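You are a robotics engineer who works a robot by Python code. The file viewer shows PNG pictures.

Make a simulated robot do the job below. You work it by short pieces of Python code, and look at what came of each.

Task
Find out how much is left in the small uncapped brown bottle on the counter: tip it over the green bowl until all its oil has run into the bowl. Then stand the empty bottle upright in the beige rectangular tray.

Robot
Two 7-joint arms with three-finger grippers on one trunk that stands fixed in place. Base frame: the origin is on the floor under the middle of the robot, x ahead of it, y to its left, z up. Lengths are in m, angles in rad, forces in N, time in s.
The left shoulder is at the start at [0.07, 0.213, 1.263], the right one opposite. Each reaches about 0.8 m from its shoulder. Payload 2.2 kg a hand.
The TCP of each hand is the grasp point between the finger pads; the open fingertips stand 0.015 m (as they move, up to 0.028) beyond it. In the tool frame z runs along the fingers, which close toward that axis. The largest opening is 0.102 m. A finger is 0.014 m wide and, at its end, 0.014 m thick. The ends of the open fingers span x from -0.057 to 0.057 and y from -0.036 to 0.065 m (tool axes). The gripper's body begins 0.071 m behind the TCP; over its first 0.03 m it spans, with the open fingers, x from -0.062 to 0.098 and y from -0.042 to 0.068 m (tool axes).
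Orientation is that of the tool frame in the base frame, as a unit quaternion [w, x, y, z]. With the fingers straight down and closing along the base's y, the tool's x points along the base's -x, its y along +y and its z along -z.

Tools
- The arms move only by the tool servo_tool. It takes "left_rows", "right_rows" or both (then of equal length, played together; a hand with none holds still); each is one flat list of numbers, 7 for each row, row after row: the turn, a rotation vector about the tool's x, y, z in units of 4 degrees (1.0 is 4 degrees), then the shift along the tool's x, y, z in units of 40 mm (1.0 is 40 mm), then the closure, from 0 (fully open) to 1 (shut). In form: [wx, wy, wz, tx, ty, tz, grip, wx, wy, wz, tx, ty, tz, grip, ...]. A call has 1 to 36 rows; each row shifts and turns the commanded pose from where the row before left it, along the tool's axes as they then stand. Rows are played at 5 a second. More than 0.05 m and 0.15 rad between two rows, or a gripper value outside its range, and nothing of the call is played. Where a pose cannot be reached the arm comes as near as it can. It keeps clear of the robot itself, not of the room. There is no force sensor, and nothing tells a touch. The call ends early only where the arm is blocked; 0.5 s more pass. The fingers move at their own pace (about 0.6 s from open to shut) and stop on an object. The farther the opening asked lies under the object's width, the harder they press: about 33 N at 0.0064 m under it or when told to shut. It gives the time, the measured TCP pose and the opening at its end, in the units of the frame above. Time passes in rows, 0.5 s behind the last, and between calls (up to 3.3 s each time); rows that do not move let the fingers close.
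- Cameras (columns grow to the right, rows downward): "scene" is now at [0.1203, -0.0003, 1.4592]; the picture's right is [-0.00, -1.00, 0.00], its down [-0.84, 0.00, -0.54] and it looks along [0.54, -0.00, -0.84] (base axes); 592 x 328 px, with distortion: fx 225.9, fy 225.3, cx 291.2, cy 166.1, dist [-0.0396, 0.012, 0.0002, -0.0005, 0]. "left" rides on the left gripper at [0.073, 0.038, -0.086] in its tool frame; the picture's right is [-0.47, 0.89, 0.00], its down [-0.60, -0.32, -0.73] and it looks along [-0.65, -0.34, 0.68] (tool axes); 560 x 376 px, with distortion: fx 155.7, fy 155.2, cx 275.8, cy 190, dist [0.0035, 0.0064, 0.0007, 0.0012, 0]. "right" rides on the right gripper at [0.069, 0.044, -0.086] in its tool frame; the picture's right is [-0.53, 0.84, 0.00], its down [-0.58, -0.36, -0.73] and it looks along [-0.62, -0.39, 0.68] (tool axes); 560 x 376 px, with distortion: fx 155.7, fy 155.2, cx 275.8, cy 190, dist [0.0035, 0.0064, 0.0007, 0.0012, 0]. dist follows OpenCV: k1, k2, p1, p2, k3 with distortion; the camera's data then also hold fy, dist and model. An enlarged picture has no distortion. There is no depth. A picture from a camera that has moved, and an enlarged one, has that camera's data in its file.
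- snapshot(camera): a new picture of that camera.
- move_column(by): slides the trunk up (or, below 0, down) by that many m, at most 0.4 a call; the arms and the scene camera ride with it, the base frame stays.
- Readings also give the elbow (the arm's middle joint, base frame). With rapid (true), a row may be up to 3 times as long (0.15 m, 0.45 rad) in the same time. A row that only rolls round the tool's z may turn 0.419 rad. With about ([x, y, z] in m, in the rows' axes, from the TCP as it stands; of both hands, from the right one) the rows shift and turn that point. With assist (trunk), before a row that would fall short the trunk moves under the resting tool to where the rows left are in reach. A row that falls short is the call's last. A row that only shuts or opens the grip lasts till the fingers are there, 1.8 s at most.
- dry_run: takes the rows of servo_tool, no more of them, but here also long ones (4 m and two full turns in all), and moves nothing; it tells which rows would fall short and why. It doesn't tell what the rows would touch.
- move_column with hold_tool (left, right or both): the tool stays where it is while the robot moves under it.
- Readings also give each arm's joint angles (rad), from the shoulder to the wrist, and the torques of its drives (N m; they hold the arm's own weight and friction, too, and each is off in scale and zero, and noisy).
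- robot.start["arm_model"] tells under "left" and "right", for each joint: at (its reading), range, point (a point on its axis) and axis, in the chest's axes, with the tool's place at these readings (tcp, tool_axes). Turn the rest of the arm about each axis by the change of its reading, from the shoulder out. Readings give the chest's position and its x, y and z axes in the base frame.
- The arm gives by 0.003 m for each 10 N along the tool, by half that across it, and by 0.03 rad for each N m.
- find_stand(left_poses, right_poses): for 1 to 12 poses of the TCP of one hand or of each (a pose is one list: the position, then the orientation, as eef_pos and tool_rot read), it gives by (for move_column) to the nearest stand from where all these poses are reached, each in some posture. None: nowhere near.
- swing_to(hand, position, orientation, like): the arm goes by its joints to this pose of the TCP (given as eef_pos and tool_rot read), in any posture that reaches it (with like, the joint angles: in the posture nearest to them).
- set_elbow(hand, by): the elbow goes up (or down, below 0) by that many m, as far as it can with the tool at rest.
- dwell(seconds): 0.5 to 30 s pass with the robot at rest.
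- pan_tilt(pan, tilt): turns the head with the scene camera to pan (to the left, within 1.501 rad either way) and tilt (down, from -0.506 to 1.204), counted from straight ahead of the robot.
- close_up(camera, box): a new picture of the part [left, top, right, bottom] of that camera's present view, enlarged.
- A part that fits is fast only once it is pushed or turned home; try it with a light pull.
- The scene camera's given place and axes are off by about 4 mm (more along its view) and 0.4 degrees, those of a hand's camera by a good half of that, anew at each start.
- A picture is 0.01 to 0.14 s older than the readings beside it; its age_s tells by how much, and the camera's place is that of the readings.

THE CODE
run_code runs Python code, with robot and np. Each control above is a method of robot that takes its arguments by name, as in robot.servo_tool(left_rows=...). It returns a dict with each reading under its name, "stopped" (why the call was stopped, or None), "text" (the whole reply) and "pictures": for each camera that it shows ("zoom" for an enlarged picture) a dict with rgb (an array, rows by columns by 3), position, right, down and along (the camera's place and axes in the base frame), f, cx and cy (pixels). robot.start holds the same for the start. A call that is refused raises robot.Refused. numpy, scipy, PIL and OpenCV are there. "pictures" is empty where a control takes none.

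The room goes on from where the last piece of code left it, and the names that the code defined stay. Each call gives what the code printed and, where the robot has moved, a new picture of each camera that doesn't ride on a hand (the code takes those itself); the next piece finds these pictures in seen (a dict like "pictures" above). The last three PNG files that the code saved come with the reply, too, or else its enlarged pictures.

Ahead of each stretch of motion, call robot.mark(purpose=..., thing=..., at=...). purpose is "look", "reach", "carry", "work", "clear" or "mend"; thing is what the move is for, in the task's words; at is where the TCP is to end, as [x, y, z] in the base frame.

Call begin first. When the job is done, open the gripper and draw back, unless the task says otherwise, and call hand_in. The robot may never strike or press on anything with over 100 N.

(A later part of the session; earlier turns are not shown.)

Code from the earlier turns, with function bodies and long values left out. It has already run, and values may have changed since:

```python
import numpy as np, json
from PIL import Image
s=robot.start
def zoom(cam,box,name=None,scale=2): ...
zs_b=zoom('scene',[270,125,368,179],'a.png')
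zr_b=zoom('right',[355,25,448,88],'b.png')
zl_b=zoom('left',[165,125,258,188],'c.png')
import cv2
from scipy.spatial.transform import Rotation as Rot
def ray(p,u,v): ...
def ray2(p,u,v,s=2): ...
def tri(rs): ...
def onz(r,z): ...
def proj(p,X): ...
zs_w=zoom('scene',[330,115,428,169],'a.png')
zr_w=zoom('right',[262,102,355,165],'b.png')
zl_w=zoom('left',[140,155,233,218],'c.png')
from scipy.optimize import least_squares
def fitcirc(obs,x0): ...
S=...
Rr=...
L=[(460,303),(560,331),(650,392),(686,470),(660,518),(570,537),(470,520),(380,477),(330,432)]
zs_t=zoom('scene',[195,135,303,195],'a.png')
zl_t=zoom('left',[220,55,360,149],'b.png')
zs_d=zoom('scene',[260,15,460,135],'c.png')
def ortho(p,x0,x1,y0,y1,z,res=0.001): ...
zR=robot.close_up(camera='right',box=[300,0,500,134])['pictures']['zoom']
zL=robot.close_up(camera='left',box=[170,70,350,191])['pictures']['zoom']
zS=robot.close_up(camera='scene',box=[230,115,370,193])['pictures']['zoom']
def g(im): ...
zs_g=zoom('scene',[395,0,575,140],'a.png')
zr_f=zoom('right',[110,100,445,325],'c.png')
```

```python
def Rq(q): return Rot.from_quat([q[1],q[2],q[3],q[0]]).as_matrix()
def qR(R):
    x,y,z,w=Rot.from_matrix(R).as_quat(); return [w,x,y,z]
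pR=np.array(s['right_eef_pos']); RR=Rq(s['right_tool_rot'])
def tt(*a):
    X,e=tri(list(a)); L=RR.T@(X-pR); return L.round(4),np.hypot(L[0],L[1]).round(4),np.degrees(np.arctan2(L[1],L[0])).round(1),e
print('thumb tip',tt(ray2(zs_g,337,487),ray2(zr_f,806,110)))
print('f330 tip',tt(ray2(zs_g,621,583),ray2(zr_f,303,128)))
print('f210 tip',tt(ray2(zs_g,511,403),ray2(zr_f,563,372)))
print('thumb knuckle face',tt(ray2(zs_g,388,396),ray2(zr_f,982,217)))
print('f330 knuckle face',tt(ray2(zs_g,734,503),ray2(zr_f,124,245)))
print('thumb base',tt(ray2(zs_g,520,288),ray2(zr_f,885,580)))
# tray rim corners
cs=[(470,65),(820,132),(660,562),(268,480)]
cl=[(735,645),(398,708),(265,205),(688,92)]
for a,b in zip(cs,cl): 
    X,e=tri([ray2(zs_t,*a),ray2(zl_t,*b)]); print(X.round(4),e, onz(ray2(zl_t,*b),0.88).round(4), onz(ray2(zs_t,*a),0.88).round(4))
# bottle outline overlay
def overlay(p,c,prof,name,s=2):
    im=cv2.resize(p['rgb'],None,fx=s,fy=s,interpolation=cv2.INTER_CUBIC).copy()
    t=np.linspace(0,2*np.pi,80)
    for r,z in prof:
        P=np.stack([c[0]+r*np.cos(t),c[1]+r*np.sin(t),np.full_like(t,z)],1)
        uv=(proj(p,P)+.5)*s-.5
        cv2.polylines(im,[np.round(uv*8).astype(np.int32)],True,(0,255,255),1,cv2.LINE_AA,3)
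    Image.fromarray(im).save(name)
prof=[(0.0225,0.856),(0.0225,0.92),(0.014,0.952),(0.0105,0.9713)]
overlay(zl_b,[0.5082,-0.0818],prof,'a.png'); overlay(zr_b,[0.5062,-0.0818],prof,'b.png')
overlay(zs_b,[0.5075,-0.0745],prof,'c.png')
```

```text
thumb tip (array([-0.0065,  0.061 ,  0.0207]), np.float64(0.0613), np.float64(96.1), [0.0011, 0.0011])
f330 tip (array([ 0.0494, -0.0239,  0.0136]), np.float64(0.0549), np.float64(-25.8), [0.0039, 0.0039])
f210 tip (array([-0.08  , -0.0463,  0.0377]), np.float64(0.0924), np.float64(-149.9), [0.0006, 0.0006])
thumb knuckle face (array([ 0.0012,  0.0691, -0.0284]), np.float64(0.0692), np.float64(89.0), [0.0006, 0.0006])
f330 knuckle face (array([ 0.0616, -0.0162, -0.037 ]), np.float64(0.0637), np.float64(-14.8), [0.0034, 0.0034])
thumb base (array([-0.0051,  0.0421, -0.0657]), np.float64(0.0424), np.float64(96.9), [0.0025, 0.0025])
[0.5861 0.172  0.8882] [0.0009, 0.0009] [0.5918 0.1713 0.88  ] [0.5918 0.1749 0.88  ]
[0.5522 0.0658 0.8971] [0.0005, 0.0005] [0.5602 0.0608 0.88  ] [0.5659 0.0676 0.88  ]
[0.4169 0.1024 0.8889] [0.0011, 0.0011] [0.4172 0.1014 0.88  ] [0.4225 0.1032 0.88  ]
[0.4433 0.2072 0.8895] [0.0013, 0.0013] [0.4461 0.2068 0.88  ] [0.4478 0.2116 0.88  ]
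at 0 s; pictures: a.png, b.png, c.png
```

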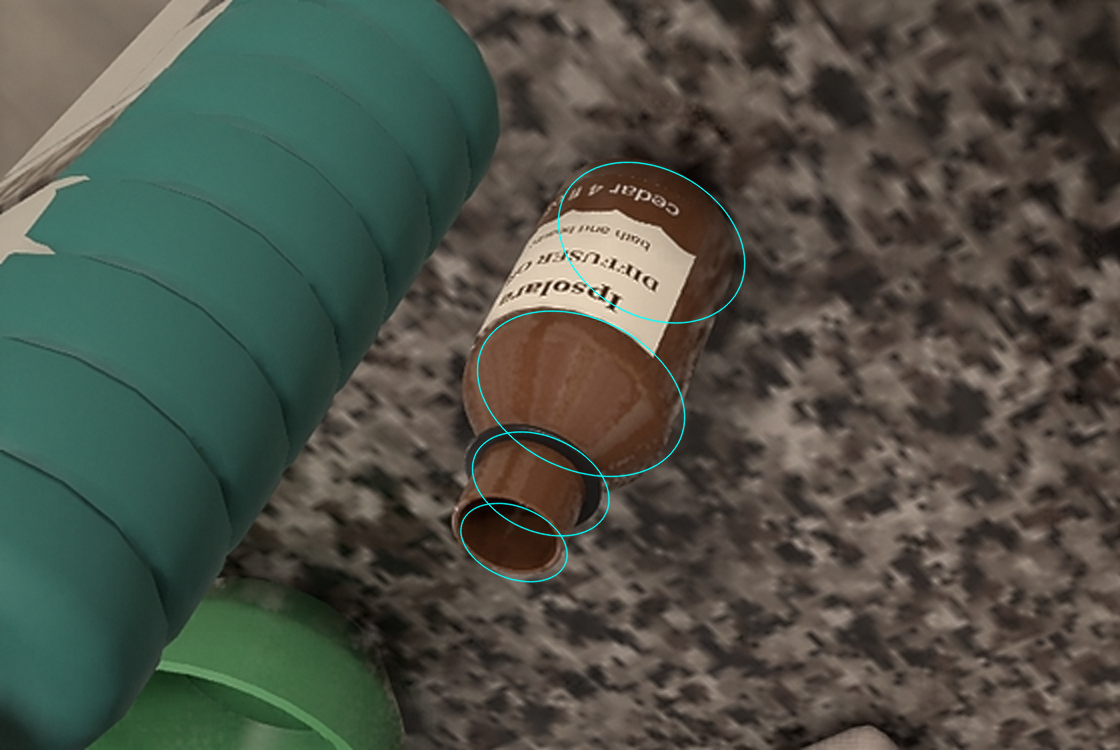

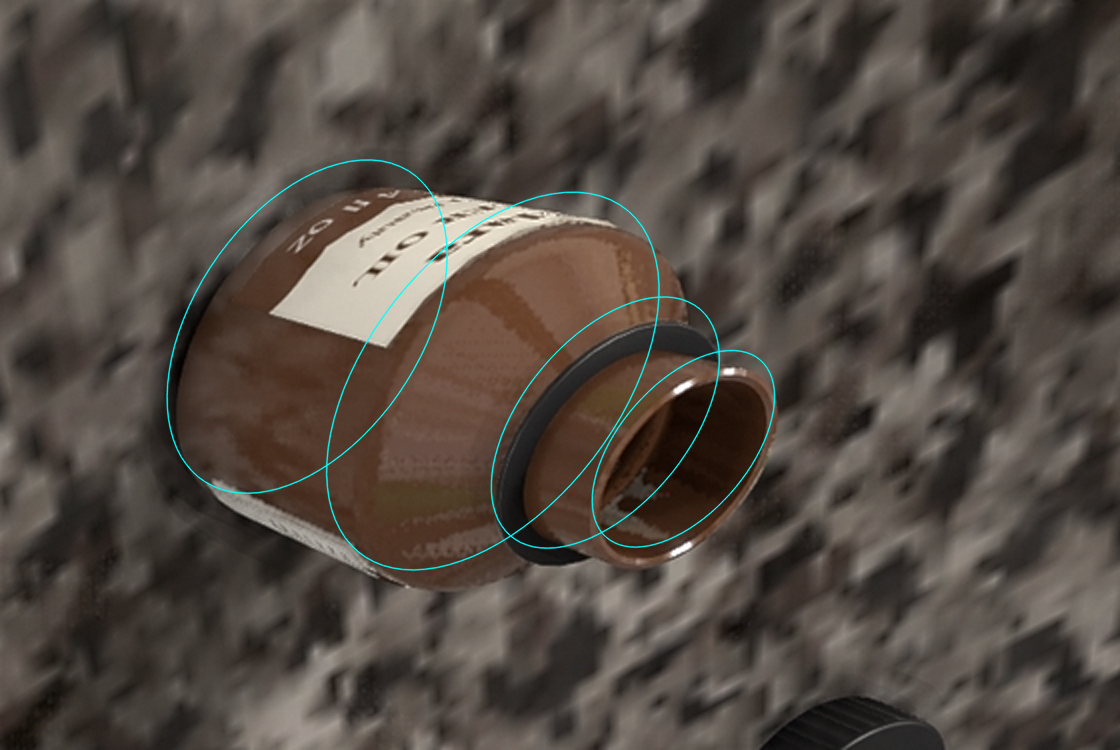

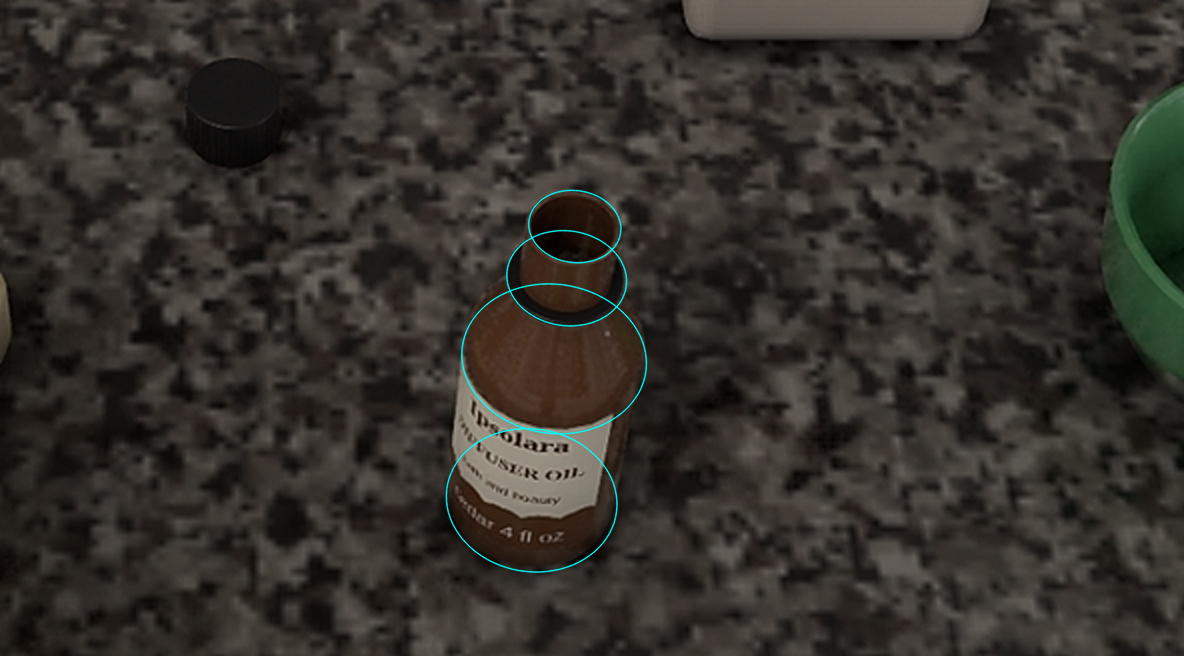

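```python
obs={'mouth':[(zr_b,0,[(590,520),(607,465),(665,400),(730,366),(778,412),(750,490),(690,552),(630,568)]),
              (zl_b,1,[(452,522),(470,500),(500,496),(545,513),(565,548),(550,569),(520,574),(470,555)]),
              (zs_b,2,[(526,226),(545,199),(575,193),(605,204),(620,231),(603,257),(573,263),(540,252)])],
     'ring':[(zr_b,0,[(503,490),(530,425),(590,357),(660,323),(700,330)]),(zl_b,1,[(468,460),(490,435),(525,429),(575,452),(597,495)]),(zs_b,2,[(508,278),(525,306),(565,321),(605,310),(623,280)])],
     'shoulder':[(zr_b,0,[(354,500),(372,400),(420,312),(490,252),(570,226),(640,238),(683,290),(380,570),(445,591)]),(zl_b,1,[(463,385),(478,340),(535,310),(600,325),(650,368),(670,420),(650,465)]),(zs_b,2,[(465,350),(490,392),(550,419),(610,403),(643,358),(630,312),(480,303)])],
     'base':[(zr_b,0,[(177,410),(190,345),(230,272),(300,210),(360,189),(190,465)]),(zl_b,1,[(590,168),(635,158),(690,180),(725,218),(735,255)]),(zs_b,2,[(452,505),(475,545),(530,565),(585,548),(610,515)])]}
def res(x):
    out=[]
    for i,(k,v) in enumerate(obs.items()):
        r,z=x[6+2*i:8+2*i]
        for p,ci,pts in v:
            for u,w in pts:
                P=onz(ray2(p,u,w),z); out.append(np.hypot(*(P[:2]-x[2*ci:2*ci+2]))-r)
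    out.append((x[1]-x[3])*1.0)
    return out
r=least_squares(res,[.507,-.082,.507,-.082,.507,-.075,.0105,.971,.014,.952,.022,.922,.022,.856]); print(r.x.round(4),np.abs(r.fun).max())

AM=s['arm_model']
def fk(hand,q,chest=np.array([0.0009,0.0002,1.2632]),allp=False):
    m=AM[hand]; R=np.eye(3); t=np.zeros(3); pts=[];axs=[]
    for i in range(7):
        a=np.array(m['axis'][i]); a/=np.linalg.norm(a); p=np.array(m['point'][i])
        pts.append(R@p+t+chest); axs.append(R@a)
        Ri=Rot.from_rotvec(a*(q[i]-m['at'][i])).as_matrix()
        t=R@(p-Ri@p)+t; R=R@Ri
    P=R@np.array(m['tcp'])+t+chest; T=R@np.array(m['tool_axes']).T
    return (P,T,np.array(pts),np.array(axs)) if allp else (P,T)
print(fk('right',s['right_joint angles']))
import inspect
print([x for x in dir(robot) if not x.startswith('_')])
```

```text
[ 0.5089 -0.0815  0.5059 -0.0813  0.5075 -0.0742  0.0107  0.9711  0.0134
  0.9532  0.022   0.9248  0.0211  0.8562] 0.0014288971794012145
(array([ 0.42110697, -0.28333713,  1.20750648]), array([[-9.99999069e-01,  1.42165661e-03,  4.24658861e-04],
       [ 1.42153332e-03,  9.99999123e-01, -1.49191251e-04],
       [-4.24970562e-04, -1.48737406e-04, -9.99999964e-01]]))
['Refused', 'start']
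at 0 s; pictures: none, as the robot has not moved
```

```python
# dense matches on the counter plane
def matches(A,B,cells,z=0.853,h=0.02):
    out=[]
    for (x,y) in cells:
        a=ortho(A,x-h,x+h,y-h,y+h,z,0.0005); b=ortho(B,x-h-.014,x+h+.014,y-h-.014,y+h+.014,z,0.0005)
        if (a.sum(2)==0).any() or (b.sum(2)==0).mean()>0.15: continue
        a=g(a);b=g(b)
        m=cv2.matchTemplate(b,a,cv2.TM_CCOEFF_NORMED); i,j=np.unravel_index(m.argmax(),m.shape)
        if m.max()<0.85: continue
        dx,dy=(28-i)*.0005,(28-j)*.0005
        out.append((A,proj(A,[x,y,z])[0],B,proj(B,[x+dx,y+dy,z])[0]))
    return out
zS2=robot.close_up(camera='scene',box=[310,115,430,193])['pictures']['zoom']
zS3=robot.close_up(camera='scene',box=[120,115,260,193])['pictures']['zoom']
zR2=robot.close_up(camera='right',box=[235,40,400,170])['pictures']['zoom']
zL2=robot.close_up(camera='left',box=[290,0,470,130])['pictures']['zoom']
cells=[(x,y) for x in np.arange(0.46,0.70,0.03) for y in np.arange(-0.36,0.42,0.03)]
M=[]
for (A,ia),(B,ib) in [((zR,0),(zL,1)),((zR,0),(zS,2)),((zL,1),(zS,2)),((zR2,0),(zS2,2)),((zL2,1),(zS3,2))]:
    mm=matches(A,B,cells); print(len(mm)); M+=[(ia,a,ua,ib,b,ub) for a,ua,b,ub in mm]
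def cray(x,i,r):
    o,d=r; return o+x[6*i:6*i+3], Rot.from_rotvec(x[6*i+3:6*i+6]).apply(d)
MR=[(ia,ray(a,*ua),ib,ray(b,*ub)) for ia,a,ua,ib,b,ub in M]
extra=[[(2,ray2(zs_b,573,228)),(0,ray2(zr_b,684,467)),(1,ray2(zl_b,508,535))],[(2,ray2(zs_w,203,45)),(0,ray2(zr_w,997,610)),(1,ray2(zl_w,1021,540))]]
sig=np.array(([.0018]*3+[.003]*3)*2+[.003]*3+[.005]*3)
def res(x):
    out=list(x[:18]/sig)
    for ia,ra,ib,rb in MR: out+=list((onz(cray(x,ia,ra),x[18])-onz(cray(x,ib,rb),x[18]))[:2]/0.0007)
    for e in extra:
        rs=[cray(x,i,r) for i,r in e]; X,_=tri(rs)
        for o,d in rs: out+=list(np.cross(X-o,d)/0.0005)
    return out
r=least_squares(res,np.r_[np.zeros(18),0.853],loss='soft_l1',x_scale=0.003); xb=r.x
print(xb[:18].reshape(3,6).round(4),xb[18], np.median(np.abs(r.fun)))
for e in extra: print(tri([cray(xb,i,r) for i,r in e]))
# tray rim lines
SL={'far':[(520,64),(790,120)],'right':[(815,170),(672,530)],'near':[(300,493),(610,570)],'left':[(452,90),(275,445)]}
LL={'far':[(710,655),(430,714)],'right':[(385,680),(260,250)],'near':[(650,86),(300,192)],'left':[(734,610),(700,130)]}
for k in SL:
    o1,d1=cray(xb,2,ray2(zs_t,*SL[k][0])); _,d2=cray(xb,2,ray2(zs_t,*SL[k][1])); n=np.cross(d1,d2)
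    for uv in LL[k]:
        o,d=cray(xb,1,ray2(zl_t,*uv)); print(k,(o+d*((o1-o)@n)/(d@n)).round(4))
```

```text
31
45
66
43
46
[[-0.0013  0.0218  0.0011  0.0017  0.0039  0.0015]
 [ 0.     -0.0057  0.0001  0.0003 -0.0015 -0.0021]
 [ 0.011  -0.0002 -0.0069 -0.0013  0.0005  0.0035]] 0.8824408698949391 0.225633803729784
(array([ 0.49605946, -0.06914834,  0.99206346]), [0.0004, 0.0003, 0.0003])
(array([ 0.66607683, -0.18505363,  0.9147281 ]), [0.0005, 0.0001, 0.0006])
far [0.5775 0.1579 0.9052]
far [0.554  0.0711 0.9069]
right [0.5362 0.0647 0.9082]
right [0.4211 0.0952 0.9085]
near [0.4368 0.1921 0.9033]
near [0.4173 0.1082 0.8965]
left [0.5665 0.1693 0.9057]
left [0.4494 0.1995 0.906 ]
at 0 s; pictures: 021_zoom.png, 022_zoom.png, 023_zoom.png
```

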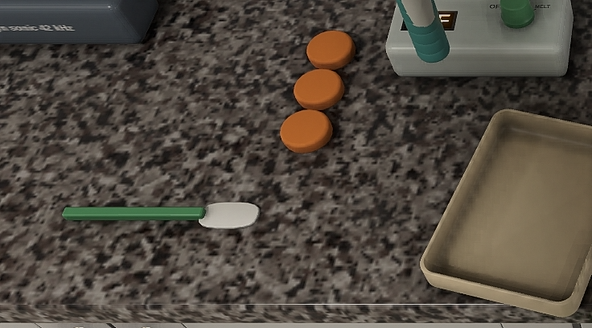

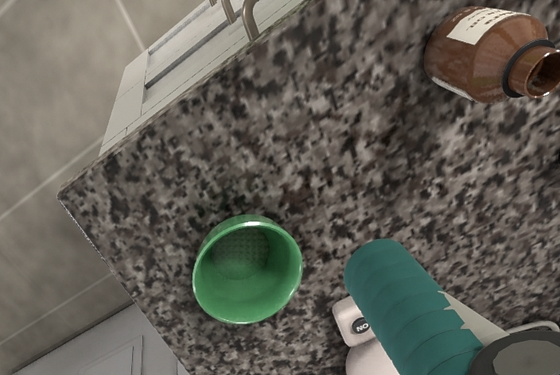

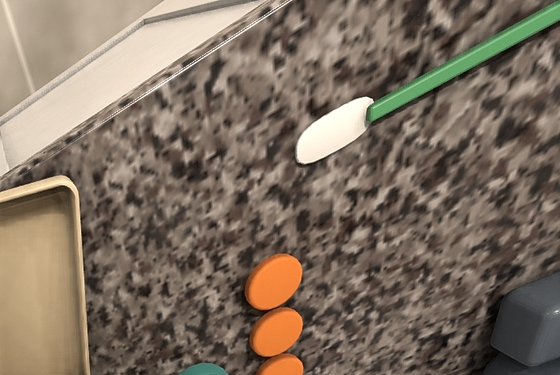

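```python
def res(x):
    out=list(x[:18]/sig); o2=[]
    for ia,ra,ib,rb in MR:
        A=cray(x,ia,ra); B=cray(x,ib,rb); Pa=onz(A,x[18]); Pb=onz(B,x[18])
        o2+=list((Pa-Pb)[:2]/np.linalg.norm(Pa-A[0])/0.003)
    o2=np.array(o2); out+=list(o2/(1+(o2/1.0)**2)**.25)
    for e in extra:
        rs=[cray(x,i,r) for i,r in e]; X,_=tri(rs)
        for o,d in rs: out+=list(np.cross(X-o,d)/np.linalg.norm(X-o)/0.001)
    return out
r=least_squares(res,np.r_[np.zeros(18),0.853],x_scale=0.003); xb=r.x
print(xb[:18].reshape(3,6).round(4),xb[18], np.median(np.abs(r.fun)), np.sqrt(np.linalg.inv(r.jac.T@r.jac)[18,18]))
for e in extra: print(tri([cray(xb,i,r) for i,r in e]))
for k in SL:
    o1,d1=cray(xb,2,ray2(zs_t,*SL[k][0])); _,d2=cray(xb,2,ray2(zs_t,*SL[k][1])); n=np.cross(d1,d2)
    for uv in LL[k]:
        o,d=cray(xb,1,ray2(zl_t,*uv)); print(k,(o+d*((o1-o)@n)/(d@n)).round(4))
def fitcirc2(obs,x0):
    def res(x):
        return [np.hypot(*(onz(cray(xb,i,ray2(p,u,v)),x[2])[:2]-x[:2]))-x[3] for i,p,pts in obs for u,v in pts]
    r=least_squares(res,x0); return r.x.round(4),np.abs(r.fun).max().round(4)
print('bowl',fitcirc2([(2,zs_w,S),(0,zr_w,Rr),(1,zl_w,L)],[.55,-.27,.9,.05]))
for k,v in obs.items(): print(k,fitcirc2([(i,p,pts) for p,i,pts in v],[.507,-.08,.92,.02]))
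print('edge',onz(cray(xb,2,ray2(zs_t,100,577)),xb[18]),onz(cray(xb,2,ray2(zs_t,1100,577)),xb[18]),onz(cray(xb,2,ray2(zs_w,950,500)),xb[18]))
print('steamer base',onz(cray(xb,2,ray2(zs_d,410,617)),xb[18]),onz(cray(xb,2,ray2(zs_d,535,617)),xb[18]))
print('cap',onz(cray(xb,2,ray2(zs_b,234,93)),xb[18]+.018))
```

```text
[[-0.0008  0.0019  0.0008  0.0015  0.0027  0.0014]
 [ 0.0017 -0.0002 -0.0019  0.0002 -0.0024 -0.002 ]
 [-0.0024 -0.0047  0.0032 -0.0028  0.0002  0.0026]] 0.8557555403469037 0.12067963450195426 0.0029668303649480806
(array([ 0.5063872 , -0.07936026,  0.97242374]), [0.0002, 0.0002, 0.0003])
(array([ 0.68752459, -0.20293474,  0.89020426]), [0.0005, 0.0001, 0.0006])
far [0.5931 0.1623 0.88  ]
far [0.568  0.0699 0.8819]
right [0.549  0.0631 0.8834]
right [0.4265 0.0956 0.884 ]
near [0.4433 0.1987 0.878 ]
near [0.4226 0.1093 0.8706]
left [0.5813 0.1743 0.8807]
left [0.4566 0.2064 0.8813]
bowl (array([ 0.563 , -0.2792,  0.9102,  0.0493]), np.float64(0.0015))
mouth (array([ 0.5068, -0.0794,  0.9723,  0.0107]), np.float64(0.0007))
ring (array([ 0.5066, -0.0794,  0.9546,  0.0134]), np.float64(0.0005))
shoulder (array([ 0.5063, -0.0793,  0.9266,  0.022 ]), np.float64(0.0012))
base (array([ 0.5067, -0.0797,  0.8581,  0.0213]), np.float64(0.0009))
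edge [0.42900924 0.2569898  0.85575554] [ 0.42917932 -0.01985751  0.85575554] [ 0.54677644 -0.39932684  0.85575554]
steamer base [ 0.67237954 -0.13814022  0.85575554] [ 0.67252745 -0.22363921  0.85575554]
cap [ 0.6332037  -0.00105648  0.87375554]
at 0 s; pictures: none, as the robot has not moved
```

```python
ZC=0.8555; BC=np.array([0.5066,-0.0794]); BOWL=np.array([0.563,-0.279,0.910])
PROF=np.array([(0,0),(0.0205,0),(0.022,0.003),(0.022,0.071),(0.0107,0.0965),(0.0134,0.097),(0.0134,0.099),(0.0107,0.099),(0.0107,0.1168),(0,0.1168)])
def sdf_b(P):  # P in bottle frame (base at 0)
    q=np.stack([np.hypot(P[:,0],P[:,1]),P[:,2]],1); d=np.full(len(q),9.)
    for a,b in zip(PROF[:-1],PROF[1:]):
        t=np.clip((q-a)@(b-a)/((b-a)@(b-a)),0,1); d=np.minimum(d,np.linalg.norm(q-a-t[:,None]*(b-a),axis=1))
    ins=(q[:,1]>0)&(q[:,1]<0.1168)&(q[:,0]<np.interp(q[:,1],[0,.071,.0965,.1168],[.022,.022,.0107,.0107]))
    return np.where(ins,-d,d)
def Rtool(yaw,pitch,roll):
    # roll 0: tool +x up, +y right; roll about tool z
    z=np.array([np.cos(yaw)*np.cos(pitch),np.sin(yaw)*np.cos(pitch),-np.sin(pitch)])
    y=np.array([np.sin(yaw),-np.cos(yaw),0]); x=np.cross(y,z)
    return np.stack([x,y,z],1)@Rot.from_rotvec([0,0,roll]).as_matrix()
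def ext(rho): return np.sqrt(0.046**2-(rho-0.026)**2)-np.sqrt(0.046**2-0.032**2)
def rods(rho):
    zz=np.linspace(-0.028,0.008,73)+ext(rho)
    return [np.stack([np.full_like(zz,rho*np.cos(a)),np.full_like(zz,rho*np.sin(a)),zz],1) for a in np.radians([210,330,90])]
D=np.radians
def solve_grasp(pitch,h,dx=0.0):
    def f(x):
        R=Rtool(0,pitch,x[0]); p=np.array([dx,x[1],h])
        return [sdf_b(r@R.T+p).min()-0.007 for r in rods(x[2])]
    r=least_squares(f,[D(-112),0.007,0.036],x_scale=[1,.03,.03],xtol=1e-12,gtol=1e-14); x=r.x
    R=Rtool(0,pitch,x[0]); p=np.array([dx,x[1],h])
    c=[]
    for rr in rods(x[2]):
        W=rr@R.T+p; i=sdf_b(W).argmin(); c.append((round(rr[i,2],4),W[i].round(4)))
    return x,c
for pitch in (15,20,25):
    for h in (0.052,0.056,0.059,0.062):
        x,c=solve_grasp(D(pitch),h); print(pitch,h,np.degrees(x[0]).round(1),x[1:].round(4),c)
```

```text
15 0.052 -114.5 [0.0076 0.0368] [(np.float64(0.0012), array([ 0.0002, -0.029 ,  0.0483])), (np.float64(0.0082), array([0.0001, 0.029 , 0.021 ])), (np.float64(-0.0063), array([0.0026, 0.0229, 0.086 ]))]
15 0.056 -112.8 [0.007  0.0363] [(np.float64(0.0013), array([ 0.0001, -0.029 ,  0.0513])), (np.float64(0.0078), array([0.    , 0.029 , 0.0261])), (np.float64(-0.0062), array([0.0027, 0.0211, 0.09  ]))]
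15 0.059 -111.5 [0.0066 0.036 ] [(np.float64(0.0014), array([-0.0001, -0.029 ,  0.0535])), (np.float64(0.0074), array([-0.0002,  0.029 ,  0.0299])), (np.float64(-0.0066), array([0.0023, 0.0198, 0.0931]))]
15 0.062 -112.1 [0.0068 0.0361] [(np.float64(0.0013), array([-0.    , -0.029 ,  0.0569])), (np.float64(0.0078), array([0.0002, 0.029 , 0.0324])), (np.float64(-0.0092), array([-0.0002,  0.0204,  0.0967]))]
20 0.052 -114.2 [0.0075 0.0367] [(np.float64(0.0012), array([-0.0001, -0.029 ,  0.0481])), (np.float64(0.0107), array([-0.0001,  0.029 ,  0.0204])), (np.float64(-0.0083), array([0.0036, 0.0226, 0.0863]))]
20 0.056 -112.5 [0.0069 0.0362] [(np.float64(0.0018), array([ 0.0001, -0.029 ,  0.0509])), (np.float64(0.0103), array([-0.0002,  0.029 ,  0.0255])), (np.float64(-0.0087), array([0.0033, 0.0208, 0.0904]))]
20 0.059 -111.8 [0.0067 0.0361] [(np.float64(0.0018), array([-0.    , -0.029 ,  0.0535])), (np.float64(0.0103), array([0.    , 0.029 , 0.0288])), (np.float64(-0.0142), array([-0.0019,  0.0201,  0.0953]))]
20 0.062 -112.1 [0.0068 0.0361] [(np.float64(0.0018), array([ 0.    , -0.029 ,  0.0567])), (np.float64(0.0103), array([-0.0001,  0.029 ,  0.0317])), (np.float64(-0.0122), array([0.    , 0.0204, 0.0976]))]
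25 0.052 -113.8 [0.0074 0.0366] [(np.float64(0.0017), array([-0.0001, -0.029 ,  0.0477])), (np.float64(0.0137), array([-0.0001,  0.029 ,  0.0194])), (np.float64(-0.0103), array([0.0048, 0.0222, 0.0867]))]
25 0.056 -112.1 [0.0068 0.0361] [(np.float64(0.0023), array([ 0.    , -0.029 ,  0.0505])), (np.float64(0.0133), array([0.    , 0.029 , 0.0245])), (np.float64(-0.0107), array([0.0045, 0.0204, 0.0909]))]
25 0.059 -112.1 [0.0068 0.0361] [(np.float64(0.0023), array([-0.    , -0.029 ,  0.0535])), (np.float64(0.0133), array([0.    , 0.029 , 0.0275])), (np.float64(-0.0162), array([-0.0005,  0.0203,  0.0962]))]
25 0.062 -112.1 [0.0068 0.0361] [(np.float64(0.0023), array([ 0.    , -0.029 ,  0.0565])), (np.float64(0.0133), array([0.    , 0.029 , 0.0305])), (np.float64(-0.0157), array([-0.0001,  0.0204,  0.099 ]))]
at 0 s; pictures: none, as the robot has not moved
```

```python
from scipy.spatial.transform import Slerp
def rows_from(p0,R0,poses,grips):
    out=[]; p,R=np.array(p0),R0
    if np.isscalar(grips): grips=[grips]*len(poses)
    for (p1,R1),gp in zip(poses,grips):
        w=Rot.from_matrix(R.T@R1).as_rotvec(); t=R.T@(p1-p)
        out+=list(w/D(4))+list(t/0.04)+[gp]; p,R=p1,R1
    return [float(v) for v in out]
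def lin(a,b,n):
    sl=Slerp([0,1],Rot.from_matrix([a[1],b[1]]))
    return [(a[0]+(b[0]-a[0])*t,sl(t).as_matrix()) for t in np.arange(1,n+1)/n]
PITCH=D(20); ROLL=D(-112.3); HG=0.057; OFF=0.0069
def Rz(a): return Rot.from_rotvec([0,0,a]).as_matrix()
def grasp_pose(base,yaw):
    return np.array(base)+Rz(yaw)@np.array([0,OFF,HG]), Rtool(yaw,PITCH,ROLL)
p_,R_=grasp_pose([0,0,0],0)
b_t=R_.T@np.array([0,0,1.]); mouth_t=R_.T@(np.array([0,0,0.1168])-p_); base_t=R_.T@(-p_)
def pour_pose(mouth,yaw,pitch,psi):
    R=Rtool(yaw,pitch,ROLL+psi); return np.array(mouth)-R@mouth_t,R
start=(pR,RR)
def job(yg,yb,yt,pe=5):
    G=grasp_pose([*BC,ZC],D(yg)); pre=(G[0]-0.07*G[1][:,2],G[1])
    up=(G[0]+[0,0,0.05],G[1])
    P=lin(start,pre,5)+[G,up]
    P+=[pour_pose([0.55,-0.2,1.02],D(yb),PITCH,D(25))]
    for psi,pt,z in[(60,15,0.98),(90,10,0.955),(120,pe,0.94),(150,pe,0.935),(90,10,0.96),(40,20,1.02)]:
        P.append(pour_pose([0.563,-0.275,z],D(yb),D(pt),D(psi)))
    T=grasp_pose([0.506,0.136,ZC+0.003],D(yt))
    P+=lin(P[-1],(T[0]+[0,0,0.05],T[1]),3)+[T,(T[0]-0.08*T[1][:,2]+[0,0,0.03],T[1])]
    return P
for a in[(20,10,35),(30,20,45),(10,0,25)]:
    P=job(*a)
    try:
        r=robot.dry_run(right_rows=rows_from(*start,P,0.0)); print(a,r['text'])
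    except Exception as e: print(a,e)
print([round(np.degrees(np.arccos((R@b_t)[2]))) for p,R in P]); print(r.keys())
```

```text
(20, 10, 35) right hand would fall short: row 4, 7, 8, 16, 17, 18, 19 (row 4: joint 5 at its end (1 is at the shoulder); short by 0.018 m and 0.07 rad; another posture of the arm reaches the last pose; with assist the robot looks for a place from which the rows are in reach)
(30, 20, 45) right hand would fall short: row 17 (row 17: the arm would meet the robot's body; short by 0.026 m and 0.07 rad; another posture of the arm reaches the last pose; with assist the robot looks for a place from which the rows are in reach)
(10, 0, 25) right hand would fall short: row 4, 5, 6, 7, 8, 9, 14, 15, 16, 17, 18, 19 (row 4: joint 4, 5 at its end (1 is at the shoulder); short by 0.032 m and 0.157 rad; another posture of the arm reaches the last pose; with assist the robot looks for a place from which the rows are in reach)
code12:37: RuntimeWarning: invalid value encountered in arccos
  print([round(np.degrees(np.arccos((R@b_t)[2]))) for p,R in P]); print(r.keys())
Traceback (most recent call last):
  File "code12", line 37, in <module>
    print([round(np.degrees(np.arccos((R@b_t)[2]))) for p,R in P]); print(r.keys())
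           ~~~~~^^^^^^^^^^^^^^^^^^^^^^^^^^^^^^^^^^^
ValueError: cannot convert float NaN to integer
at 0 s; pictures: scene
```

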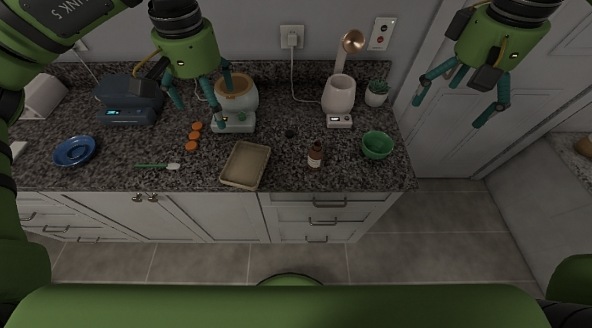

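```python
def ik(hand,p,R,q0,chest=np.array([0.0009,0.0002,1.2632]),null=0.0,it=60):
    q=np.array(q0,float); lo,hi=np.array(AM[hand]['range']).T
    for _ in range(it):
        P,T,pts,ax=fk(hand,q,chest,True)
        e=np.r_[p-P,Rot.from_matrix(R@T.T).as_rotvec()*0.3]
        if np.linalg.norm(e)<1e-4: break
        J=np.vstack([np.cross(ax,P-pts).T,ax.T*0.3])
        dq=J.T@np.linalg.solve(J@J.T+1e-4*np.eye(6),e)
        q=np.clip(q+dq*min(1,0.3/np.abs(dq).max()),lo,hi)
    return q,np.linalg.norm(e)
def track(hand,P,q0,p0,chest=np.array([0.0009,0.0002,1.2632])):
    q=np.array(q0); prev=p0; out=[]
    for pose in P:
        for pp in lin(prev,pose,6): q,e=ik(hand,*pp,q,chest)
        prev=pose; pts=fk(hand,q,chest,True)[2]; out.append((q.copy(),e,pts[3],pts[5]))
    return out
np.set_printoptions(suppress=True,precision=3,linewidth=160)
for a in[(30,20,45),(40,25,55)]:
    print(a)
    for i,(q,e,el,wr) in enumerate(track('right',job(*a),s['right_joint angles'],start)): print(i+1,q.round(2),round(e,4),el,wr)
for a in[(30,20,55),(40,25,55),(40,25,65),(45,30,60),(35,20,60)]:
    P=job(*a)
    r=robot.dry_run(right_rows=rows_from(*start,P,0.0)); print(a,r['text'])
print(r.keys())
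```

```text
(30, 20, 45)
1 [ 1.54  1.18 -1.19  2.1  -1.43  1.64 -2.09] 0.0 [ 0.211 -0.482  1.27 ] [ 0.389 -0.286  1.36 ]
2 [ 1.35  1.29 -1.24  2.29 -1.66  1.22 -1.91] 0.0 [ 0.18  -0.495  1.249] [ 0.355 -0.281  1.287]
3 [ 1.12  1.32 -1.34  2.4  -2.16  0.85 -1.56] 0.0 [ 0.166 -0.498  1.224] [ 0.323 -0.267  1.202]
4 [ 0.51  1.17 -1.06  2.37 -2.86  0.7  -1.17] 0.0017 [ 0.153 -0.481  1.147] [ 0.295 -0.243  1.109]
5 [-0.25  0.49 -0.37  2.16 -2.86  0.5  -1.88] 0.0001 [ 0.031 -0.347  0.994] [ 0.272 -0.207  1.009]
6 [-0.04  0.37 -0.46  1.91 -2.86  0.48 -1.92] 0.0 [ 0.085 -0.31   0.977] [ 0.329 -0.174  0.986]
7 [-0.01  0.38 -0.43  2.07 -2.86  0.65 -1.89] 0.0 [ 0.093 -0.313  0.978] [ 0.329 -0.174  1.036]
8 [-0.03  0.32 -0.14  2.01 -2.7   0.69 -1.63] 0.0 [ 0.09  -0.304  0.975] [ 0.354 -0.24   1.041]
9 [-0.04  0.3   0.01  1.84 -2.31  0.56 -1.45] 0.0 [ 0.087 -0.303  0.974] [ 0.365 -0.292  1.009]
10 [-0.04  0.16  0.1   1.8  -2.14  0.56 -1.22] 0.0 [ 0.089 -0.264  0.965] [ 0.366 -0.287  0.995]
11 [-0.01  0.07  0.22  1.77 -1.96  0.62 -0.95] 0.0 [ 0.097 -0.24   0.963] [ 0.37  -0.297  0.991]
12 [ 0.07  0.01  0.34  1.75 -1.98  0.76 -0.45] 0.0 [ 0.118 -0.226  0.964] [ 0.379 -0.318  1.004]
13 [-0.03  0.17  0.1   1.82 -2.16  0.57 -1.18] 0.0 [ 0.089 -0.267  0.966] [ 0.366 -0.287  1.   ]
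14 [-0.02  0.45 -0.03  1.94 -2.44  0.67 -1.5 ] 0.0 [ 0.095 -0.343  0.991] [ 0.366 -0.303  1.05 ]
15 [ 0.02  0.33 -0.28  1.99 -2.66  0.65 -1.64] 0.0 [ 0.104 -0.303  0.976] [ 0.358 -0.205  1.039]
16 [ 0.11  0.18 -0.53  1.92 -2.85  0.66 -1.79] 0.0 [ 0.129 -0.254  0.969] [ 0.356 -0.106  1.036]
17 [ 0.07 -0.24 -0.5   1.72 -2.86  0.74 -2.42] 0.0031 [ 0.118 -0.128  0.976] [ 0.359 -0.001  1.038]
18 [ 0.08 -0.19 -0.52  1.57 -2.79  0.57 -2.47] 0.0 [ 0.118 -0.142  0.973] [ 0.359 -0.001  0.988]
19 [-0.1  -0.1  -0.5   2.02 -2.83  0.83 -2.41] 0.0 [ 0.065 -0.169  0.963] [ 0.306 -0.054  1.046]
(40, 25, 55)
1 [ 1.53  1.18 -1.18  2.07 -1.41  1.64 -2.15] 0.0 [ 0.211 -0.482  1.269] [ 0.394 -0.291  1.36 ]
2 [ 1.34  1.3  -1.23  2.23 -1.58  1.22 -2.04] 0.0 [ 0.178 -0.496  1.248] [ 0.367 -0.293  1.287]
3 [ 1.12  1.34 -1.32  2.32 -1.93  0.78 -1.83] 0.0 [ 0.16  -0.5    1.228] [ 0.34  -0.287  1.203]
4 [ 0.78  1.26 -1.31  2.28 -2.65  0.45 -1.33] 0.0 [ 0.16  -0.492  1.184] [ 0.317 -0.272  1.109]
5 [ 0.01  0.87 -0.66  2.09 -2.86  0.28 -1.56] 0.0001 [ 0.095 -0.433  1.056] [ 0.298 -0.245  1.009]
6 [ 0.22  0.69 -0.8   1.86 -2.84  0.3  -1.61] 0.0 [ 0.144 -0.389  1.028] [ 0.349 -0.203  0.986]
7 [ 0.26  0.74 -0.77  2.01 -2.79  0.44 -1.58] 0.0 [ 0.152 -0.402  1.041] [ 0.349 -0.203  1.036]
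8 [ 0.07  0.68 -0.41  1.98 -2.75  0.51 -1.25] 0.0 [ 0.114 -0.393  1.023] [ 0.358 -0.257  1.041]
9 [ 0.03  0.71 -0.33  1.82 -2.36  0.27 -1.02] 0.0 [ 0.104 -0.403  1.029] [ 0.367 -0.309  1.009]
10 [ 0.01  0.63 -0.28  1.78 -2.11  0.21 -0.82] 0.0 [ 0.101 -0.384  1.015] [ 0.368 -0.304  0.995]
11 [ 0.13  0.82 -0.54  1.74 -1.66 -0.08 -0.57] 0.0001 [ 0.122 -0.424  1.052] [ 0.372 -0.314  0.991]
12 [ 0.26  0.95 -0.71  1.71 -1.69 -0.17  0.13] 0.0001 [ 0.141 -0.448  1.086] [ 0.383 -0.334  1.004]
13 [ 0.44  1.02 -1.03  1.79 -1.11 -0.32 -1.41] 0.0 [ 0.16  -0.457  1.107] [ 0.368 -0.304  1.   ]
14 [ 0.94  1.19 -1.56  1.91 -0.64 -0.37 -2.48] 0.0 [ 0.184 -0.482  1.182] [ 0.369 -0.32   1.05 ]
15 [ 1.03  0.96 -1.71  1.95 -0.62 -0.5  -2.8 ] 0.0 [ 0.238 -0.443  1.159] [ 0.367 -0.226  1.038]
16 [ 1.2   0.63 -1.92  1.88 -0.57 -0.59 -3.  ] 0.0001 [ 0.309 -0.37   1.161] [ 0.374 -0.129  1.034]
17 [ 1.41  0.21 -2.16  1.68 -0.5  -0.61 -3.  ] 0.0001 [ 0.364 -0.253  1.199] [ 0.385 -0.024  1.038]
18 [ 1.26  0.19 -2.14  1.53 -0.66 -0.58 -2.94] 0.0 [ 0.352 -0.246  1.156] [ 0.385 -0.024  0.988]
19 [ 1.46  0.4  -2.25  1.97 -0.58 -0.73 -3.  ] 0.0001 [ 0.354 -0.309  1.215] [ 0.342 -0.086  1.046]
(30, 20, 55) every row is in reach
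(40, 25, 55) every row is in reach
(40, 25, 65) every row is in reach
(45, 30, 60) every row is in reach
(35, 20, 60) every row is in reach
dict_keys(['stopped', 'text', 'every row is in reach', 'pictures'])
at 0 s; pictures: scene
```

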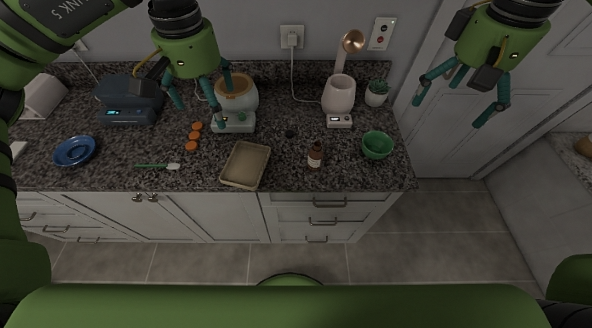

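```python
def selfmotion(pose,q0,hand='right'):
    q,e=ik(hand,*pose,q0); res=[]
    lo,hi=np.array(AM[hand]['range']).T
    for sgn in(1,-1):
        qq=q.copy(); nprev=None
        for k in range(40):
            P,T,pts,ax=fk(hand,qq,allp=True); J=np.vstack([np.cross(ax,P-pts).T,ax.T]); n=np.linalg.svd(J)[2][-1]
            if nprev is None: n*=sgn*np.sign(n[0])
            elif n@nprev<0: n=-n
            nprev=n; qn,e=ik(hand,*pose,qq+0.1*n)
            if e>5e-4 or np.linalg.norm(qn-qq)<0.03: break
            qq=qn; res.append((sgn*(k+1),qq.copy(),fk(hand,qq,allp=True)[2][3]))
    res.sort(key=lambda t:t[0]); return res
for a in[(52,42,70)]:
    P=job(*a); T=track('right',P,s['right_joint angles'],start)
    for i,(q,e,el,wr) in enumerate(T): print(i+1,q.round(2),round(e,4),el,wr,round(np.degrees(np.arccos(np.clip((P[i][1]@b_t)[2],-1,1)))))
    for i in(5,9,11,17):
        print('pose',i+1)
        for k,q,el in selfmotion(P[i],T[i][0])[::6]: print('  ',q.round(2),el)
    r=robot.dry_run(right_rows=rows_from(*start,P,0.0)); print(a,r['text'])
```

```text
1 [ 1.53  1.18 -1.18  2.03 -1.39  1.65 -2.21] 0.0 [ 0.212 -0.481  1.268] [ 0.401 -0.297  1.36 ] 56
2 [ 1.33  1.29 -1.21  2.16 -1.49  1.23 -2.19] 0.0 [ 0.18  -0.495  1.247] [ 0.382 -0.305  1.287] 42
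3 [ 1.12  1.34 -1.3   2.21 -1.65  0.77 -2.18] 0.0 [ 0.162 -0.5    1.228] [ 0.364 -0.308  1.203] 28
4 [ 0.9   1.28 -1.39  2.14 -1.89  0.32 -2.1 ] 0.0 [ 0.164 -0.494  1.196] [ 0.348 -0.302  1.11 ] 14
5 [ 0.57  1.1  -1.27  1.94 -2.18 -0.04 -2.01] 0.0 [ 0.165 -0.469  1.131] [ 0.337 -0.285  1.009] 0
6 [ 0.59  0.86 -1.24  1.76 -2.19  0.04 -2.03] 0.0 [ 0.2   -0.424  1.088] [ 0.378 -0.233  0.986] 0
7 [ 0.55  0.9  -1.08  1.91 -2.22  0.2  -1.98] 0.0 [ 0.191 -0.434  1.094] [ 0.378 -0.233  1.036] 0
8 [ 0.51  1.07 -1.    1.85 -1.93  0.1  -1.73] 0.0 [ 0.166 -0.465  1.125] [ 0.383 -0.31   1.041] 23
9 [ 1.1   1.14 -1.85  1.67 -2.05 -0.41 -0.79] 0.0 [ 0.201 -0.476  1.188] [ 0.385 -0.365  1.009] 57
10 [ 1.11  1.1  -1.9   1.64 -1.97 -0.54 -0.33] 0.0001 [ 0.21  -0.47   1.184] [ 0.385 -0.36   0.995] 87
11 [ 1.16  1.08 -1.97  1.58 -1.97 -0.67  0.23] 0.0 [ 0.218 -0.467  1.186] [ 0.392 -0.368  0.991] 116
12 [ 1.26  1.07 -2.06  1.53 -2.   -0.69  0.85] 0.0 [ 0.226 -0.465  1.199] [ 0.409 -0.384  1.004] 141
13 [ 1.11  1.12 -1.89  1.65 -1.98 -0.52 -0.33] 0.0 [ 0.208 -0.472  1.186] [ 0.385 -0.36   1.   ] 87
14 [ 1.2   1.22 -1.84  1.75 -2.25 -0.25 -0.9 ] 0.0 [ 0.189 -0.487  1.209] [ 0.391 -0.375  1.05 ] 37
15 [ 0.92  1.01 -1.5   1.82 -2.19 -0.06 -1.35] 0.0 [ 0.219 -0.453  1.152] [ 0.399 -0.273  1.039] 25
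16 [ 0.9   0.72 -1.46  1.76 -2.33  0.09 -1.52] 0.0 [ 0.266 -0.39   1.113] [ 0.414 -0.165  1.035] 13
17 [ 1.06  0.37 -1.64  1.55 -2.38  0.11 -1.62] 0.0 [ 0.325 -0.296  1.12 ] [ 0.431 -0.05   1.039] 0
18 [ 1.01  0.32 -1.71  1.4  -2.39 -0.02 -1.65] 0.0 [ 0.319 -0.28   1.102] [ 0.431 -0.05   0.989] 0
19 [ 1.06  0.62 -1.65  1.78 -2.38  0.09 -1.64] 0.0 [ 0.298 -0.365  1.132] [ 0.405 -0.121  1.046] 0
pose 6
   [ 0.    0.19 -0.1   1.76 -1.98  0.92 -3.  ] [ 0.1   -0.266  0.966]
   [ 0.09  0.5  -0.43  1.76 -1.85  0.59 -2.83] [ 0.122 -0.346  0.996]
   [ 0.29  0.73 -0.8   1.76 -1.76  0.3  -2.67] [ 0.159 -0.399  1.04 ]
   [ 0.53  0.84 -1.15  1.76 -1.87  0.08 -2.39] [ 0.192 -0.421  1.079]
   [ 0.6   0.86 -1.26  1.76 -2.33  0.03 -1.89] [ 0.201 -0.424  1.089]
   [ 0.62  0.87 -1.28  1.76 -2.75  0.02 -1.46] [ 0.204 -0.425  1.092]
   [ 0.63  0.87 -1.3   1.76 -3.07  0.02 -1.13] [ 0.205 -0.425  1.094]
   [ 0.63  0.87 -1.29  1.76 -2.93  0.02 -1.27] [ 0.205 -0.425  1.093]
   [ 0.63  0.87 -1.3   1.76 -3.07  0.02 -1.13] [ 0.205 -0.425  1.094]
   [ 0.63  0.87 -1.29  1.76 -2.93  0.02 -1.27] [ 0.205 -0.425  1.093]
   [ 0.63  0.87 -1.3   1.76 -3.07  0.02 -1.13] [ 0.205 -0.425  1.094]
pose 10
   [ 0.43  1.06 -0.97  1.64 -2.86 -0.3   0.31] [ 0.156 -0.465  1.117]
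   [ 0.6   1.1  -1.22  1.64 -2.51 -0.34  0.03] [ 0.17  -0.47   1.137]
   [ 0.86  1.12 -1.57  1.64 -2.19 -0.43 -0.21] [ 0.19  -0.472  1.161]
   [ 1.21  1.08 -2.04  1.64 -1.9  -0.59 -0.37] [ 0.22  -0.468  1.193]
   [ 1.49  0.97 -2.47  1.64 -1.67 -0.78 -0.43] [ 0.254 -0.451  1.225]
pose 12
   [ 0.51  1.05 -0.99  1.53 -2.86 -0.43  1.41] [ 0.168 -0.463  1.123]
   [ 0.74  1.1  -1.33  1.53 -2.51 -0.49  1.15] [ 0.185 -0.469  1.149]
   [ 1.02  1.11 -1.72  1.53 -2.21 -0.58  0.96] [ 0.205 -0.47   1.176]
   [ 1.35  1.04 -2.21  1.53 -1.92 -0.75  0.82] [ 0.236 -0.462  1.21 ]
pose 18
   [ 1.    0.32 -1.69  1.4  -3.01 -0.02 -1.05] [ 0.317 -0.28   1.1  ]
   [ 1.    0.32 -1.69  1.4  -3.01 -0.02 -1.05] [ 0.317 -0.28   1.1  ]
   [ 1.    0.32 -1.69  1.4  -3.01 -0.02 -1.05] [ 0.317 -0.28   1.1  ]
   [ 1.    0.32 -1.69  1.4  -3.01 -0.02 -1.05] [ 0.317 -0.28   1.1  ]
   [ 1.    0.32 -1.69  1.4  -3.01 -0.02 -1.05] [ 0.317 -0.28   1.1  ]
   [ 1.    0.32 -1.69  1.4  -3.01 -0.02 -1.05] [ 0.317 -0.28   1.1  ]
   [ 1.    0.32 -1.7   1.4  -2.68 -0.02 -1.37] [ 0.318 -0.28   1.101]
   [ 1.02  0.32 -1.72  1.4  -2.18 -0.03 -1.85] [ 0.32  -0.28   1.104]
   [ 1.07  0.31 -1.8   1.4  -1.73 -0.08 -2.24] [ 0.327 -0.277  1.114]
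   [ 1.28  0.22 -2.14  1.4  -1.44 -0.32 -2.26] [ 0.354 -0.255  1.163]
   [ 1.48  0.03 -2.52  1.4  -1.24 -0.61 -2.11] [ 0.37  -0.205  1.213]
(52, 42, 70) every row is in reach
at 0 s; pictures: scene
```

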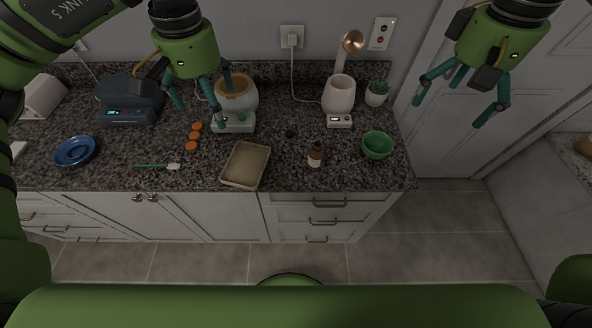

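```python
def hand_spheres(rho):
    S=[]; e=ext(rho)
    for a in D([90,210,330]):
        u=np.array([np.cos(a),np.sin(a),0])
        for z in np.linspace(-0.028,0.008,6)+e: S.append([*(u*rho+[0,0,z]),0.007])
        k=u*(rho+0.006)+[0,0,-0.033+e]; S.append([*k,0.011])
        b=u*0.032+[0,0,-0.068]
        for t in np.linspace(0,1,5): S.append([*(k+(b-k)*t),0.009])
    for z in(-0.081,-0.10,-0.12,-0.14):
        for a in D(np.arange(0,360,20)): S.append([0.037*np.cos(a),0.037*np.sin(a),z,0.010])
    for z in(-0.17,-0.21,-0.25): S.append([0,0,z,0.048])
    S.append([0.078,0.049,-0.094,0.026])
    return np.array(S)
TC=np.array([0.506,0.136]); TA=D(-15)
def clear(pose,rho,bottle=None,held=False):
    S=hand_spheres(rho)
    if held:
        S=np.vstack([S,[[*(base_t+b_t*h),r] for h,r in[(0.022,.022),(0.035,.022),(0.05,.022),(0.068,.022),(0.085,.016),(0.10,.0134),(0.11,.011)]]])
    W=S[:,:3]@pose[1].T+pose[0]; r=S[:,3]; o={}
    o['counter']=(np.hypot(np.maximum(0.429-W[:,0],0),W[:,2]-ZC)-r).min()
    if bottle is not None: o['bottle']=(sdf_b(W-bottle)-r).min()
    o['bowl']=(np.hypot(np.hypot(W[:,0]-BOWL[0],W[:,1]-BOWL[1])-0.049,np.maximum(W[:,2]-BOWL[2],0))-r).min()
    L=(W[:,:2]-TC)@Rz(TA)[:2,:2]; d=np.abs(L)-[0.079,0.057]; d2=np.linalg.norm(np.maximum(d,0),axis=1)+np.minimum(d.max(1),0)
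    o['tray']=(np.hypot(d2,np.maximum(W[:,2]-0.883,0))-r).min()
    return {k:round(float(v),3) for k,v in o.items()}
def ease(n):
    t=np.arange(1,n+1)/n; return 0.5*(3*t**2-2*t**3)+0.5*(0.5-0.5*np.cos(np.pi*t))
def bez(C,t):
    C=[np.array(c,float) for c in C]
    while len(C)>1: C=[a+(b-a)*t for a,b in zip(C[:-1],C[1:])]
    return C[0]
def state(r): return np.array(r['right_eef_pos']),Rq(r['right_tool_rot'])
def maxstep(rows):
    a=np.array(rows).reshape(-1,7); return round(np.linalg.norm(a[:,:3],axis=1).max()*D(4),3),round(np.linalg.norm(a[:,3:6],axis=1).max()*.04,3)
YG=D(50)
G=grasp_pose([*BC,ZC],YG); pre=(G[0]-0.07*G[1][:,2],G[1])
n=18; sl=Slerp([0,1],Rot.from_matrix([RR,pre[1]]))
C=[pR,pR+[0,0.04,-0.10],pre[0]-0.05*G[1][:,2]+[0,0,0.03],pre[0]]
P=[(bez(C,t),sl(t).as_matrix()) for t in ease(n)]
rows=rows_from(pR,RR,P,list(np.minimum(np.linspace(0.02,0.25,n),0.15)))
print(maxstep(rows),pre[0])
for p in P[::3]+[P[-1],G]: print(p[0],clear(p,0.051,np.array([*BC,ZC])))
d=robot.dry_run(right_rows=rows); print(d['text'])
if d.get('every row is in reach') is not None or 'every row' in d['text']:
    robot.mark(purpose='reach',thing='small uncapped brown bottle',at=[float(v) for v in G[0]])
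    r=robot.servo_tool(right_rows=rows); print(r['text']); cur=state(r)
    print('err',cur[0]-pre[0],Rot.from_matrix(pre[1].T@cur[1]).as_rotvec())
    pr1=robot.snapshot(camera='right')['pictures']['right']; Image.fromarray(pr1['rgb']).resize((1120,752),Image.LANCZOS).save('a.png')
    overlay(pr1,BC,[(0.0213,0.8581),(0.022,0.9266),(0.0134,0.9546),(0.0107,0.9723)],'b.png')
```

```text
(np.float64(0.107), np.float64(0.03)) [ 0.459 -0.125  0.936]
[ 0.42  -0.283  1.205] {'counter': 0.329, 'bottle': 0.267, 'bowl': 0.279, 'tray': 0.438}
[ 0.421 -0.267  1.17 ] {'counter': 0.292, 'bottle': 0.235, 'bowl': 0.244, 'tray': 0.406}
[ 0.424 -0.233  1.103] {'counter': 0.216, 'bottle': 0.173, 'bowl': 0.18, 'tray': 0.344}
[ 0.432 -0.188  1.028] {'counter': 0.131, 'bottle': 0.103, 'bowl': 0.114, 'tray': 0.273}
[ 0.444 -0.149  0.97 ] {'counter': 0.066, 'bottle': 0.053, 'bowl': 0.086, 'tray': 0.219}
[ 0.456 -0.129  0.941] {'counter': 0.036, 'bottle': 0.031, 'bowl': 0.071, 'tray': 0.194}
[ 0.459 -0.125  0.936] {'counter': 0.031, 'bottle': 0.028, 'bowl': 0.069, 'tray': 0.189}
[ 0.501 -0.075  0.913] {'counter': 0.007, 'bottle': 0.008, 'bowl': 0.089, 'tray': 0.126}
every row is in reach
t: 4.2
left_eef_pos: [0.4387, 0.1447, 1.1824]
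left_tool_rot: [0.0, 0.0, 1.0, 0.0]
left_width: 0.1001
left_joint angles: [1.689, 0.67, -1.267, 1.833, -1.374, 1.908, -1.929]
left_joint torques: [15.37, 1.22, 7.93, -0.82, -0.09, 0.09, 0.03]
left_elbow: [0.3189, 0.379, 1.2991]
right_eef_pos: [0.4598, -0.1236, 0.9358]
right_tool_rot: [0.299, 0.126, 0.809, 0.49]
right_width: 0.0846
right_joint angles: [0.398, 1.061, -1.072, 1.976, -2.609, 0.042, -1.623]
right_joint torques: [11.97, 4.82, 6.31, 4.63, 0.18, -2.01, 0.08]
right_elbow: [0.1467, -0.4648, 1.1087]
right joints allow a turn about the tool's z of: [6.109, -1.571]
trunk travel left (down, up): [-0.8, 0.14]
chest position: [-0.0, 0.0004, 1.2598]
chest axes: [[1.0, 0.0, 0.0001], [0.0, 1.0, 0.0], [-0.0001, 0.0, 1.0]]
head pan, tilt: [-0.003, 1.0]
err [ 0.001  0.002 -0.001] [ 0.    -0.004 -0.003]
at 4 s; pictures: scene, a.png, b.png
```

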